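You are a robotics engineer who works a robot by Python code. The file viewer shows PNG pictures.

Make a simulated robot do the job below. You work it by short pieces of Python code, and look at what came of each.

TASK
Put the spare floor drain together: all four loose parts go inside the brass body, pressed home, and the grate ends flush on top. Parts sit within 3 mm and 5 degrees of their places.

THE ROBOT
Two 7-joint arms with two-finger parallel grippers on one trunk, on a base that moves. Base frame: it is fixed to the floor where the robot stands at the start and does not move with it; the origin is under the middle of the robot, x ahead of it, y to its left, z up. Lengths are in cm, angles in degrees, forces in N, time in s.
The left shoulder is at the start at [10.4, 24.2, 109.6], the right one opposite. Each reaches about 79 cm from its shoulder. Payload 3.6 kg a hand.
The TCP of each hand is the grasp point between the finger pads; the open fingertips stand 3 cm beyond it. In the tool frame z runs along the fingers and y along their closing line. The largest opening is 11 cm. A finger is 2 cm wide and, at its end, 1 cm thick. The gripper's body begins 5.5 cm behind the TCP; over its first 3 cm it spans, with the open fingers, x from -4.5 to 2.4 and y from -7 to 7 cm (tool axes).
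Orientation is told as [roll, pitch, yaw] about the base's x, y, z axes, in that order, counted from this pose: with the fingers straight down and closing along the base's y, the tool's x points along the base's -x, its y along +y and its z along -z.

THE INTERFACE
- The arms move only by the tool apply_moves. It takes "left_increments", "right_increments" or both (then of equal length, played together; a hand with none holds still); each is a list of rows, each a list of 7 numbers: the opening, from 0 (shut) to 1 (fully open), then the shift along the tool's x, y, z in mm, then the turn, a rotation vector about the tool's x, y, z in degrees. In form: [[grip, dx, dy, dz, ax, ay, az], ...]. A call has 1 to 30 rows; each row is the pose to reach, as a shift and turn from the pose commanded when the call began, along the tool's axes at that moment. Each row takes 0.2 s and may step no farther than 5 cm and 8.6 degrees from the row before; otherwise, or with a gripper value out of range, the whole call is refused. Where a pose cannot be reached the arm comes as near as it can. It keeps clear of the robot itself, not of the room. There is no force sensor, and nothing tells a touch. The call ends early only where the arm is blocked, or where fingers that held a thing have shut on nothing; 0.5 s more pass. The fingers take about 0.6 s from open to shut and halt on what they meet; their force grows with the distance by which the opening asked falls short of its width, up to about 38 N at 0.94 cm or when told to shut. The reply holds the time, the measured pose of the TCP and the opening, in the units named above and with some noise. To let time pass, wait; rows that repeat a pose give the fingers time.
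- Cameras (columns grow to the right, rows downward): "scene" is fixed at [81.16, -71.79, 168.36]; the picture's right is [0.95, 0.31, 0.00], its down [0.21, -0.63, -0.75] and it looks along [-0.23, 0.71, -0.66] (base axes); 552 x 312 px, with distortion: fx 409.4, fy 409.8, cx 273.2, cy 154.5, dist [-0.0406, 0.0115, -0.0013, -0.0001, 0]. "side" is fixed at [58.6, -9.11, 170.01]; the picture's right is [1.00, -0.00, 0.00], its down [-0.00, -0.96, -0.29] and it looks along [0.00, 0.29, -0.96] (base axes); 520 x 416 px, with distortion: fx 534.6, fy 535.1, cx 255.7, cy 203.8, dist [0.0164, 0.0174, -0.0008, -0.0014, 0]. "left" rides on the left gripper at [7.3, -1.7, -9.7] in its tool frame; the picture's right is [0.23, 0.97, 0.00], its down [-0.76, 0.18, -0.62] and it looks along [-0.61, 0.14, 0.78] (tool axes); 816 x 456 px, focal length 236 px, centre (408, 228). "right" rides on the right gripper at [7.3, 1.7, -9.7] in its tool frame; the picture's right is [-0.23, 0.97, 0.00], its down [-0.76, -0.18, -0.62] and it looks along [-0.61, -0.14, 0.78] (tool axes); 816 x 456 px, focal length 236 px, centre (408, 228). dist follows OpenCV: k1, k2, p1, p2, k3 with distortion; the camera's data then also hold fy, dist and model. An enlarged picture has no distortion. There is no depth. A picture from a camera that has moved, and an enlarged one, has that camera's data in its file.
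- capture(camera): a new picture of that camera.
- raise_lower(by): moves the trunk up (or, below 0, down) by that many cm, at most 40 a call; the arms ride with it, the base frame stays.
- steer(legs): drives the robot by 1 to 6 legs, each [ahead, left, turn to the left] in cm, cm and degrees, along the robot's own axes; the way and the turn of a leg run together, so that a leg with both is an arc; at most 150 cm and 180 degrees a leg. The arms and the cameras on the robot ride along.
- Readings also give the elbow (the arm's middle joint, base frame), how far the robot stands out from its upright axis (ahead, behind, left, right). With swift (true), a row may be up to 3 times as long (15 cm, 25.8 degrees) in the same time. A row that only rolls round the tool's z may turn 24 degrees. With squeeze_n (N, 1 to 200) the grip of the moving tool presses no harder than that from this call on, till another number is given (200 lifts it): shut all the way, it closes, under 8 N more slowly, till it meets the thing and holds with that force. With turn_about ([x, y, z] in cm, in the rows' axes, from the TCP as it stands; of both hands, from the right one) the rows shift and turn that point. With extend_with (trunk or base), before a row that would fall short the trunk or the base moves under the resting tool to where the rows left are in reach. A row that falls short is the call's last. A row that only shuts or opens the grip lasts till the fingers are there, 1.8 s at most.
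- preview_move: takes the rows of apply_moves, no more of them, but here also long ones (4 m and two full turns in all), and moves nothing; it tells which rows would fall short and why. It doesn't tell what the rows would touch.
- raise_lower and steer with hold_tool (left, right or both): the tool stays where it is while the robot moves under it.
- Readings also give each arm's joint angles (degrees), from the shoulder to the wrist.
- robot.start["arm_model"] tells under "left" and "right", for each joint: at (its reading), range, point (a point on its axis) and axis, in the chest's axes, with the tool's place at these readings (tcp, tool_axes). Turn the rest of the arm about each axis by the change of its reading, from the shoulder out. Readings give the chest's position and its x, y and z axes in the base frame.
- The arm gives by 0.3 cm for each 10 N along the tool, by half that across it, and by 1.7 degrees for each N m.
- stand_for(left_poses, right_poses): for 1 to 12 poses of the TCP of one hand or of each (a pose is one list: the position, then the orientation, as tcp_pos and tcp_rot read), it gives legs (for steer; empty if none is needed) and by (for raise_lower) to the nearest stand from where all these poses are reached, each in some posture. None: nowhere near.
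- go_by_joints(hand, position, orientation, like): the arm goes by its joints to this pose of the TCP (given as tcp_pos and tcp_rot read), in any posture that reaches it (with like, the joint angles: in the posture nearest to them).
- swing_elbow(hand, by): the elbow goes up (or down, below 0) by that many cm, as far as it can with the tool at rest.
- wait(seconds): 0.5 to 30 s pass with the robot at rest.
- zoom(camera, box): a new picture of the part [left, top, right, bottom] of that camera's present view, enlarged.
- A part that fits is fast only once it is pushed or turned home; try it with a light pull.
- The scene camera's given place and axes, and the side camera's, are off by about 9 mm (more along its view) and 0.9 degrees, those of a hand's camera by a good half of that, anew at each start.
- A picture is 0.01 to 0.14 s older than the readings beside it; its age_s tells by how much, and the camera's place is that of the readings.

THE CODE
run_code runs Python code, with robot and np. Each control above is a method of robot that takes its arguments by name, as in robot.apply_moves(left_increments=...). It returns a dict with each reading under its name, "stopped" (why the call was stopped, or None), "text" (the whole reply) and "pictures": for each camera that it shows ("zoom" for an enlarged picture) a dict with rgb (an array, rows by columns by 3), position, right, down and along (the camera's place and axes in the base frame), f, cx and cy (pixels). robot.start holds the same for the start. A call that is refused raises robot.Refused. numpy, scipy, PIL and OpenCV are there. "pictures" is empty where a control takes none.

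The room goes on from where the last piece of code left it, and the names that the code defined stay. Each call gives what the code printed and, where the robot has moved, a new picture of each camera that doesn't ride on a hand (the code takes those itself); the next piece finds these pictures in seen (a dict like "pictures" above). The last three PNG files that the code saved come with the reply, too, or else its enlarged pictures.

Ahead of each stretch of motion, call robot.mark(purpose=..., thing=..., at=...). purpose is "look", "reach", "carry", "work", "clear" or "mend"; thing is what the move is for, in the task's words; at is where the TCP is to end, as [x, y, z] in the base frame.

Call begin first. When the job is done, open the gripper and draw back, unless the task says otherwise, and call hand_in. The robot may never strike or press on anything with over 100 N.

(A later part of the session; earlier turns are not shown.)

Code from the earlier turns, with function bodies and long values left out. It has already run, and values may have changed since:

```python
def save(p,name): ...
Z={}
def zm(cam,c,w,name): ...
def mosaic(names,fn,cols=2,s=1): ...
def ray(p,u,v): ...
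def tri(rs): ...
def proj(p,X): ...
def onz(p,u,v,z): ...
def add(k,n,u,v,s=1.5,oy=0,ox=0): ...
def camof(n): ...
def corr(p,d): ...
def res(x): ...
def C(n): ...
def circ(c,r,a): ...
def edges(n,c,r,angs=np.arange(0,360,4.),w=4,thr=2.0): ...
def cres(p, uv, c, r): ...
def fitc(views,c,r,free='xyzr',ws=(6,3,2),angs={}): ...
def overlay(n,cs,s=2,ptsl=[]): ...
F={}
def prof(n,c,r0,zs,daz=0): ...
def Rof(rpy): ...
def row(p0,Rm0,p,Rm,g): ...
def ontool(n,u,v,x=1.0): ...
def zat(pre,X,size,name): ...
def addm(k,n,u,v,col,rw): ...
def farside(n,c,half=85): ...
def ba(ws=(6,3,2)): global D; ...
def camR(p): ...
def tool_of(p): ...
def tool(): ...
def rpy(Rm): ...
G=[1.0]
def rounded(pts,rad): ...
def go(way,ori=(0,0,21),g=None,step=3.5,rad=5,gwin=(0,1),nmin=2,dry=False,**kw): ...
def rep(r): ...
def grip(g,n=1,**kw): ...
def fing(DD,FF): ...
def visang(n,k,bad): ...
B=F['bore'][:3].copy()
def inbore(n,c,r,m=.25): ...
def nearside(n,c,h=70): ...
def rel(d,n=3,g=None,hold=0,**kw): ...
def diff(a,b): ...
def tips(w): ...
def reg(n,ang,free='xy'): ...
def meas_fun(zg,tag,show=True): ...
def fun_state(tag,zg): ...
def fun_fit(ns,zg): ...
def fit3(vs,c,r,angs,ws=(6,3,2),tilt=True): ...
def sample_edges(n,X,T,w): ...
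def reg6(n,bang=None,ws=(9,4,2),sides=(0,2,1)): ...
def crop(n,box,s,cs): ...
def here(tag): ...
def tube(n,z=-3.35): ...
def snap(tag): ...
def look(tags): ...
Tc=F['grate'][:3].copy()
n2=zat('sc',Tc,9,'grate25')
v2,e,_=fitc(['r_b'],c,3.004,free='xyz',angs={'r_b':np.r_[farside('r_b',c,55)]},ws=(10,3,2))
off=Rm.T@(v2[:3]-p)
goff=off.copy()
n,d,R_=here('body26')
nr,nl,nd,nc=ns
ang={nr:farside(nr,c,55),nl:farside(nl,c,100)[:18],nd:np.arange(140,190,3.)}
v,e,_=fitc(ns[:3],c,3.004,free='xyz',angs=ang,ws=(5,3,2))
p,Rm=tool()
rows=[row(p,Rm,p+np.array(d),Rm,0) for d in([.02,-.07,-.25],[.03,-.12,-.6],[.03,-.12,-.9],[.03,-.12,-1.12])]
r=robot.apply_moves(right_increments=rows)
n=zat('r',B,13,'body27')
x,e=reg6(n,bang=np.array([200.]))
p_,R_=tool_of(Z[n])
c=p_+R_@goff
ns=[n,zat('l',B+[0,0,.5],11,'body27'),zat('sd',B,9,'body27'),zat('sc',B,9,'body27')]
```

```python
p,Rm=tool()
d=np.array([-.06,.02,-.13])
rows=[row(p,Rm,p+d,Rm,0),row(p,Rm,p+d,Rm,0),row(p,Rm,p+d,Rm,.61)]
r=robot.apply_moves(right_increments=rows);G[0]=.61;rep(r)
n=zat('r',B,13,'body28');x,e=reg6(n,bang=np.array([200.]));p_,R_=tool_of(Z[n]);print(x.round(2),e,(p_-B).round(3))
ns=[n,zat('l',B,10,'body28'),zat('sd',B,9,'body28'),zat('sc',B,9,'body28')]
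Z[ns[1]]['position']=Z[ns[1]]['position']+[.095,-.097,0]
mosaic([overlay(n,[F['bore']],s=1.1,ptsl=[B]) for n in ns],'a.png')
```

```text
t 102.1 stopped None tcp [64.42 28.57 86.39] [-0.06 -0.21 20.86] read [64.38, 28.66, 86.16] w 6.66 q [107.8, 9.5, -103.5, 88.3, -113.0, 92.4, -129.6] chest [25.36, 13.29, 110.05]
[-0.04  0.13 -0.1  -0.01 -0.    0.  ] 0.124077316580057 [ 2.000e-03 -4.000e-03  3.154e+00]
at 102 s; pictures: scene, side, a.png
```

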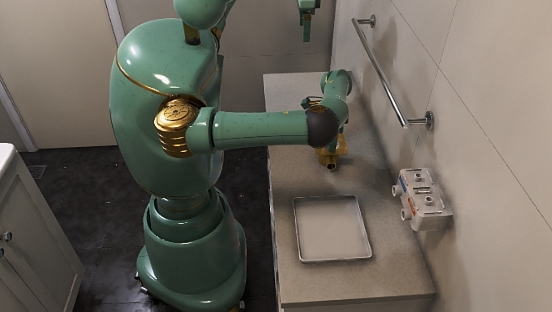

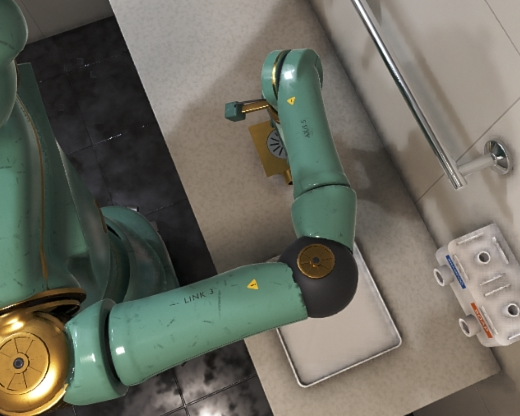

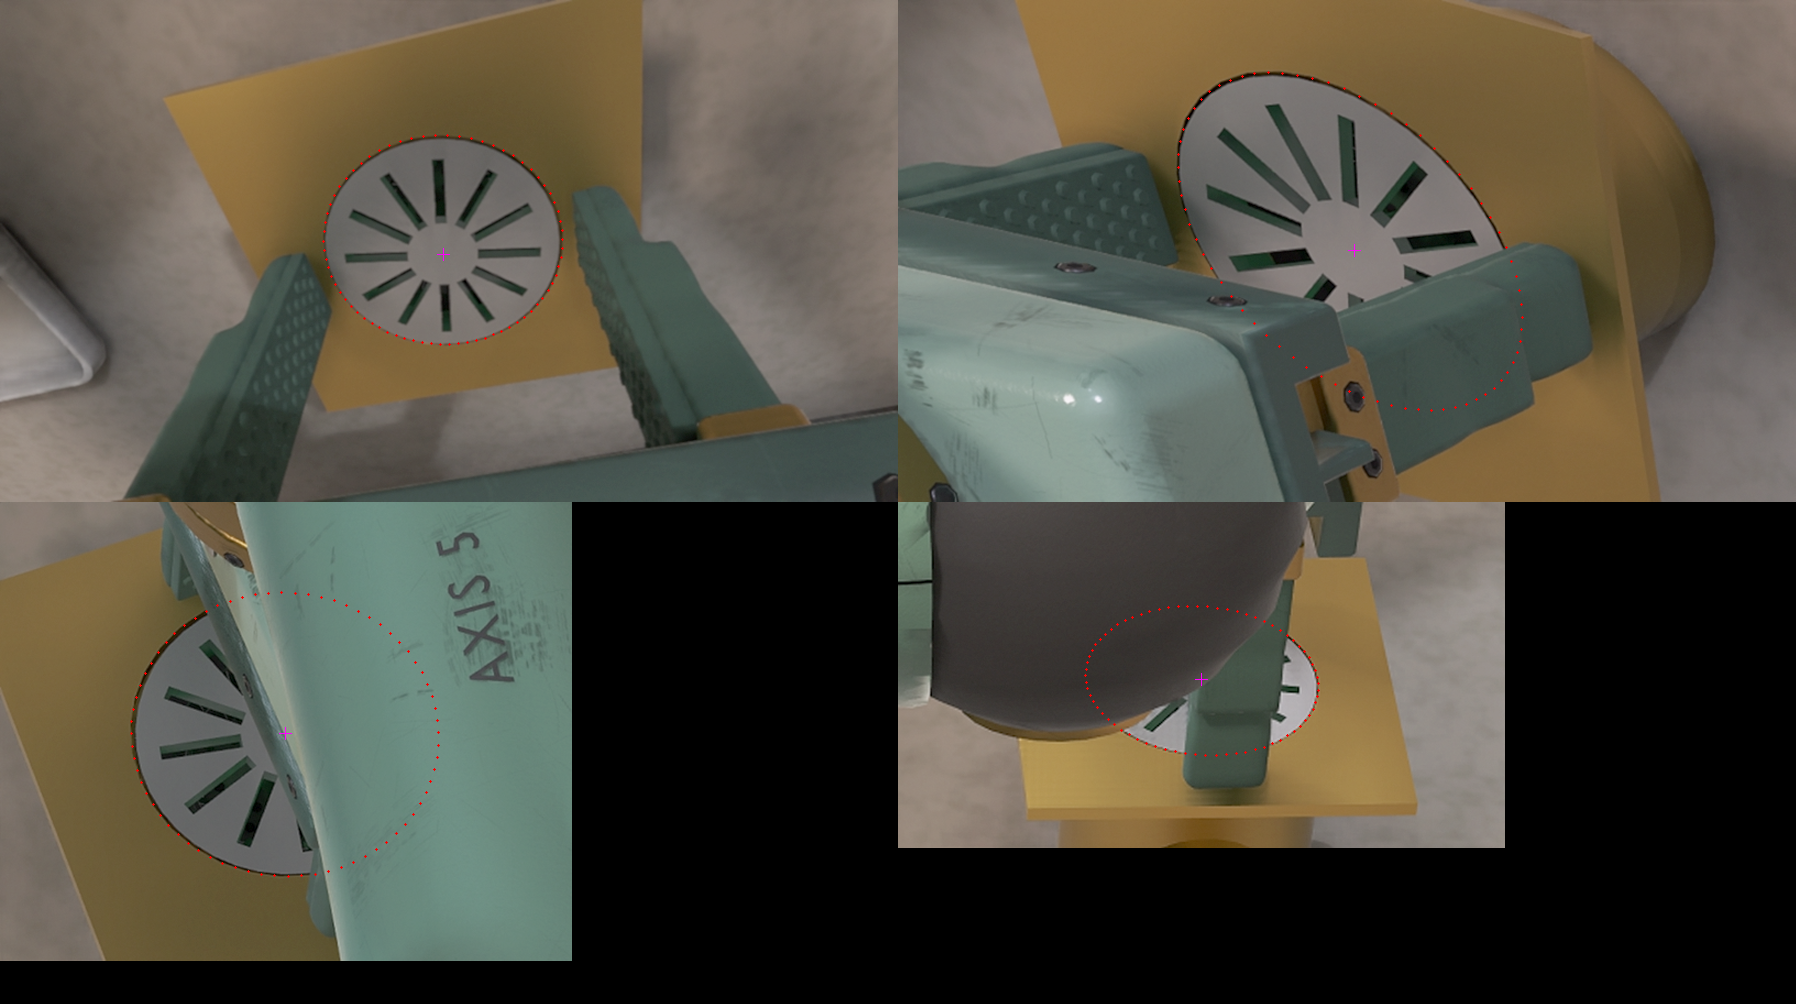

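```python
robot.mark(purpose='work',thing='press the grate home',at=list(B+[0,0,3.1]))
p,Rm=tool()
rows=[row(p,Rm,p+[0,0,z],Rm,g) for z,g in[(.5,.61),(.95,.5),(1.15,.35),(1.1,.2),(.8,.2),(.45,.2),(.1,.2),(-.25,.2),(-.6,.2),(-.6,.2)]]
r=robot.apply_moves(right_increments=rows);G[0]=.2;rep(r)
n=zat('r',B,13,'body29');x,e=reg6(n,bang=np.array([200.]));p_,R_=tool_of(Z[n]);print(x.round(2),e,(p_-B).round(3))
mosaic([overlay(n,[F['bore']],s=1.1),zat('l',B,10,'body29')],'a.png')
```

```text
t 105.6 stopped None tcp [64.35 28.74 86.38] [-0.12 -0.48 20.78] read [64.24, 28.8, 86.12] w 2.16 q [107.8, 9.2, -103.7, 88.1, -113.0, 92.2, -129.4] chest [25.21, 13.15, 110.19]
[-0.04 -0.01 -0.12 -0.   -0.    0.08] 0.125810649474623 [-0.077  0.041  3.119]
at 106 s; pictures: scene, side, a.png
```

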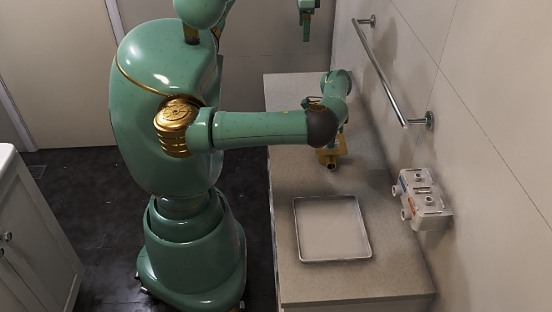

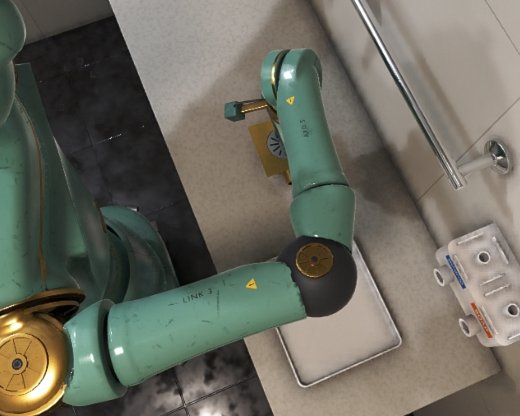

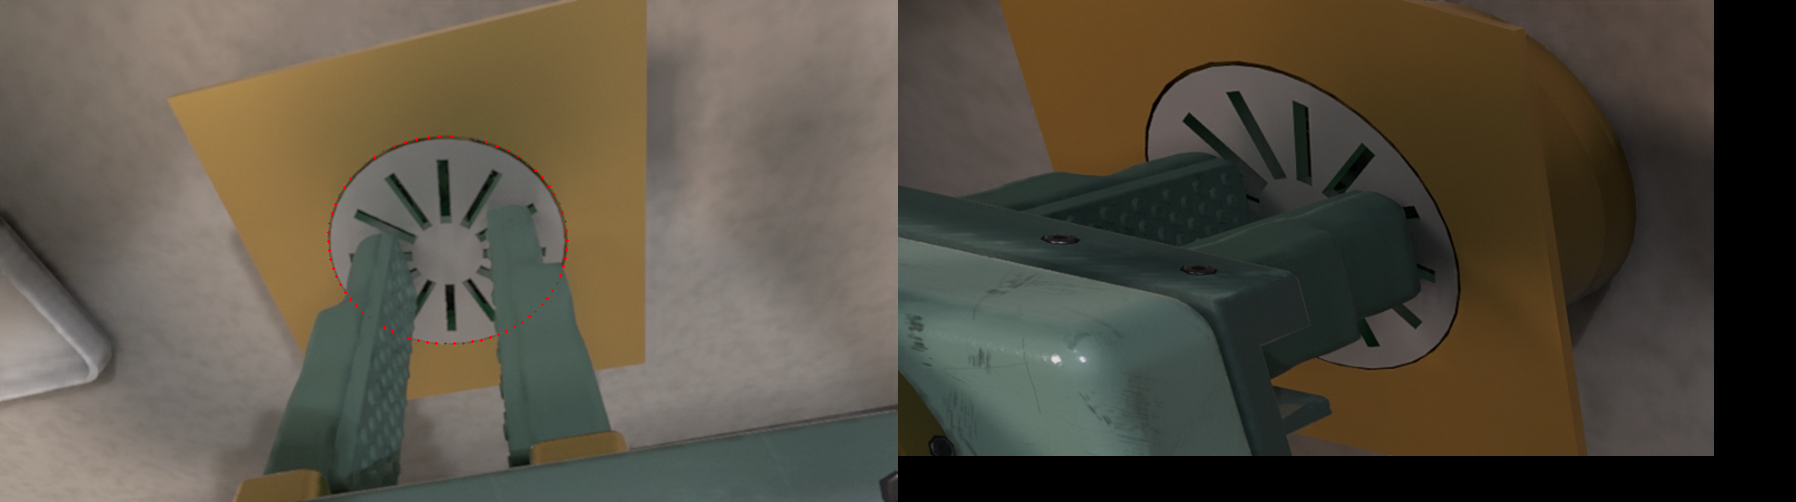

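```python
tg=[60,14,102]
robot.mark(purpose='clear',thing='assembled floor drain',at=tg)
p,_=tool()
r=go([[p[0],p[1],95],tg],ori=(0,0,21),g=1.0,step=4.5,rad=5,gwin=(.3,.9),squeeze_n=200)
ns=[zat('r',B,13,'fin'),zat('l',B,13,'fin'),zat('sd',B,14,'fin'),zat('sc',B,10,'fin')]
for n in ns[:1]: print(reg6(n,bang=np.array([200.])))
print(reg6(ns[1],bang=np.array([200.])))
for n in ns[2:]: Z[n]['position']=Z[n]['position']+[.012,-.022,0]
ang={n:np.arange(0,360,4.) for n in ns}
v,e,_=fitc(ns,B,2.99,free='xyzr',angs=ang,ws=(2,1.5));print((v[:3]-B).round(3),v[3],e)
x=fit3(ns,v[:3],v[3],ang,ws=(1.5,))
mosaic([overlay(n,[],s=1.1,ptsl=[B]) for n in ns],'a.png')
```

```text
t 107.9 stopped None tcp [ 60.17  13.83 100.99] [ 0.22  0.3  20.95] read [60.08, 13.95, 100.94] w 10.8 q [127.5, 36.2, -96.1, 120.7, -102.2, 105.6, -130.4] chest [25.3, 13.3, 110.03]
(array([-0.04955553,  0.08270102,  0.02406119,  0.00252618, -0.00715551,
        0.04709726]), np.float64(0.06361539471205048))
(array([-0.26861003, -0.02141352, -0.34698528,  0.00802717, -0.34745935,
       -0.15703197]), np.float64(0.07791257001793557))
[ 0.025 -0.023 -0.021] 3.0001592844523755 0.20023310164448552
centre [ 0.027 -0.023 -0.022] tilt [-0.2  -0.02] res 0.19
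at 108 s; pictures: scene, side, a.png
```

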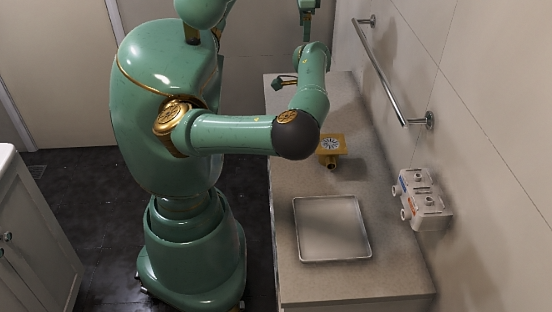

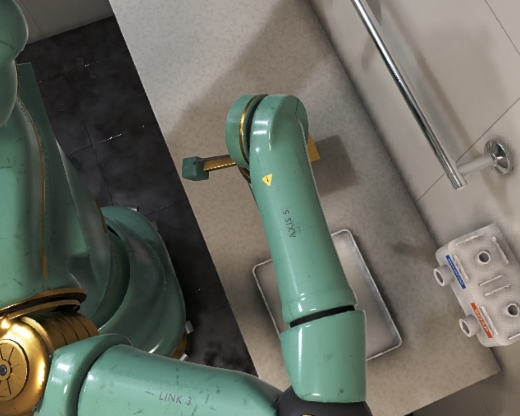

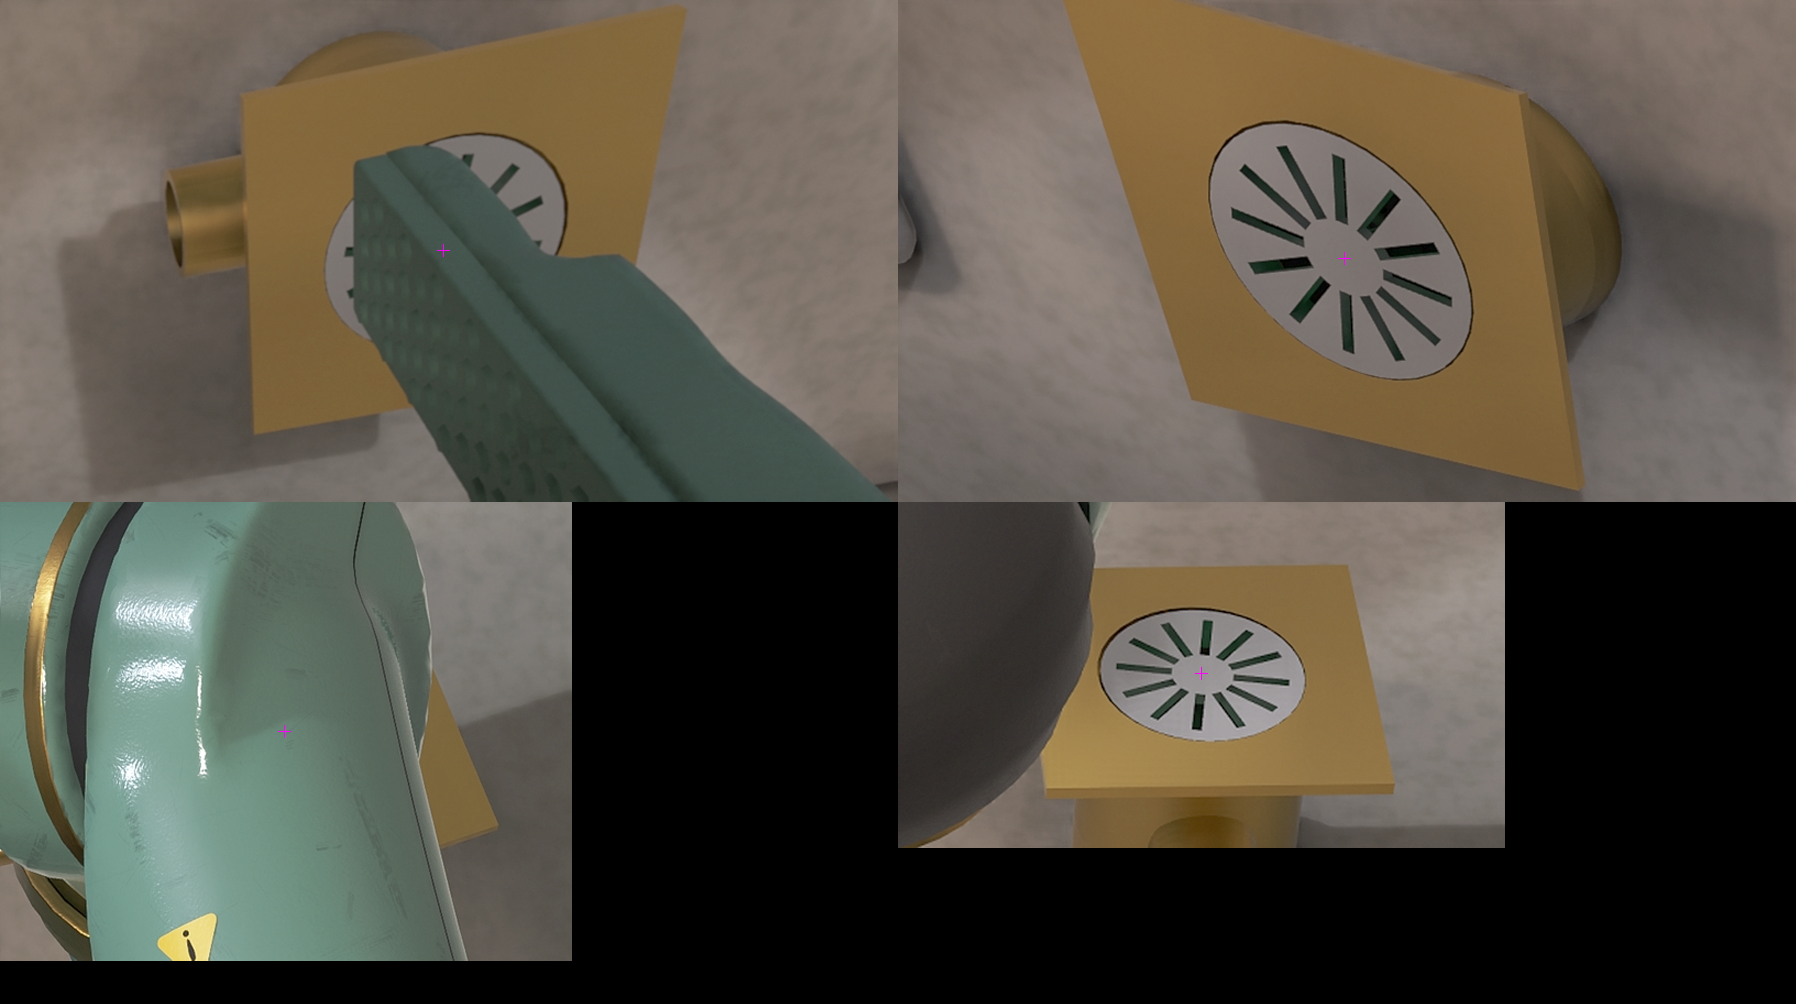

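Request:
hand_in()

```text
Handed in.
```

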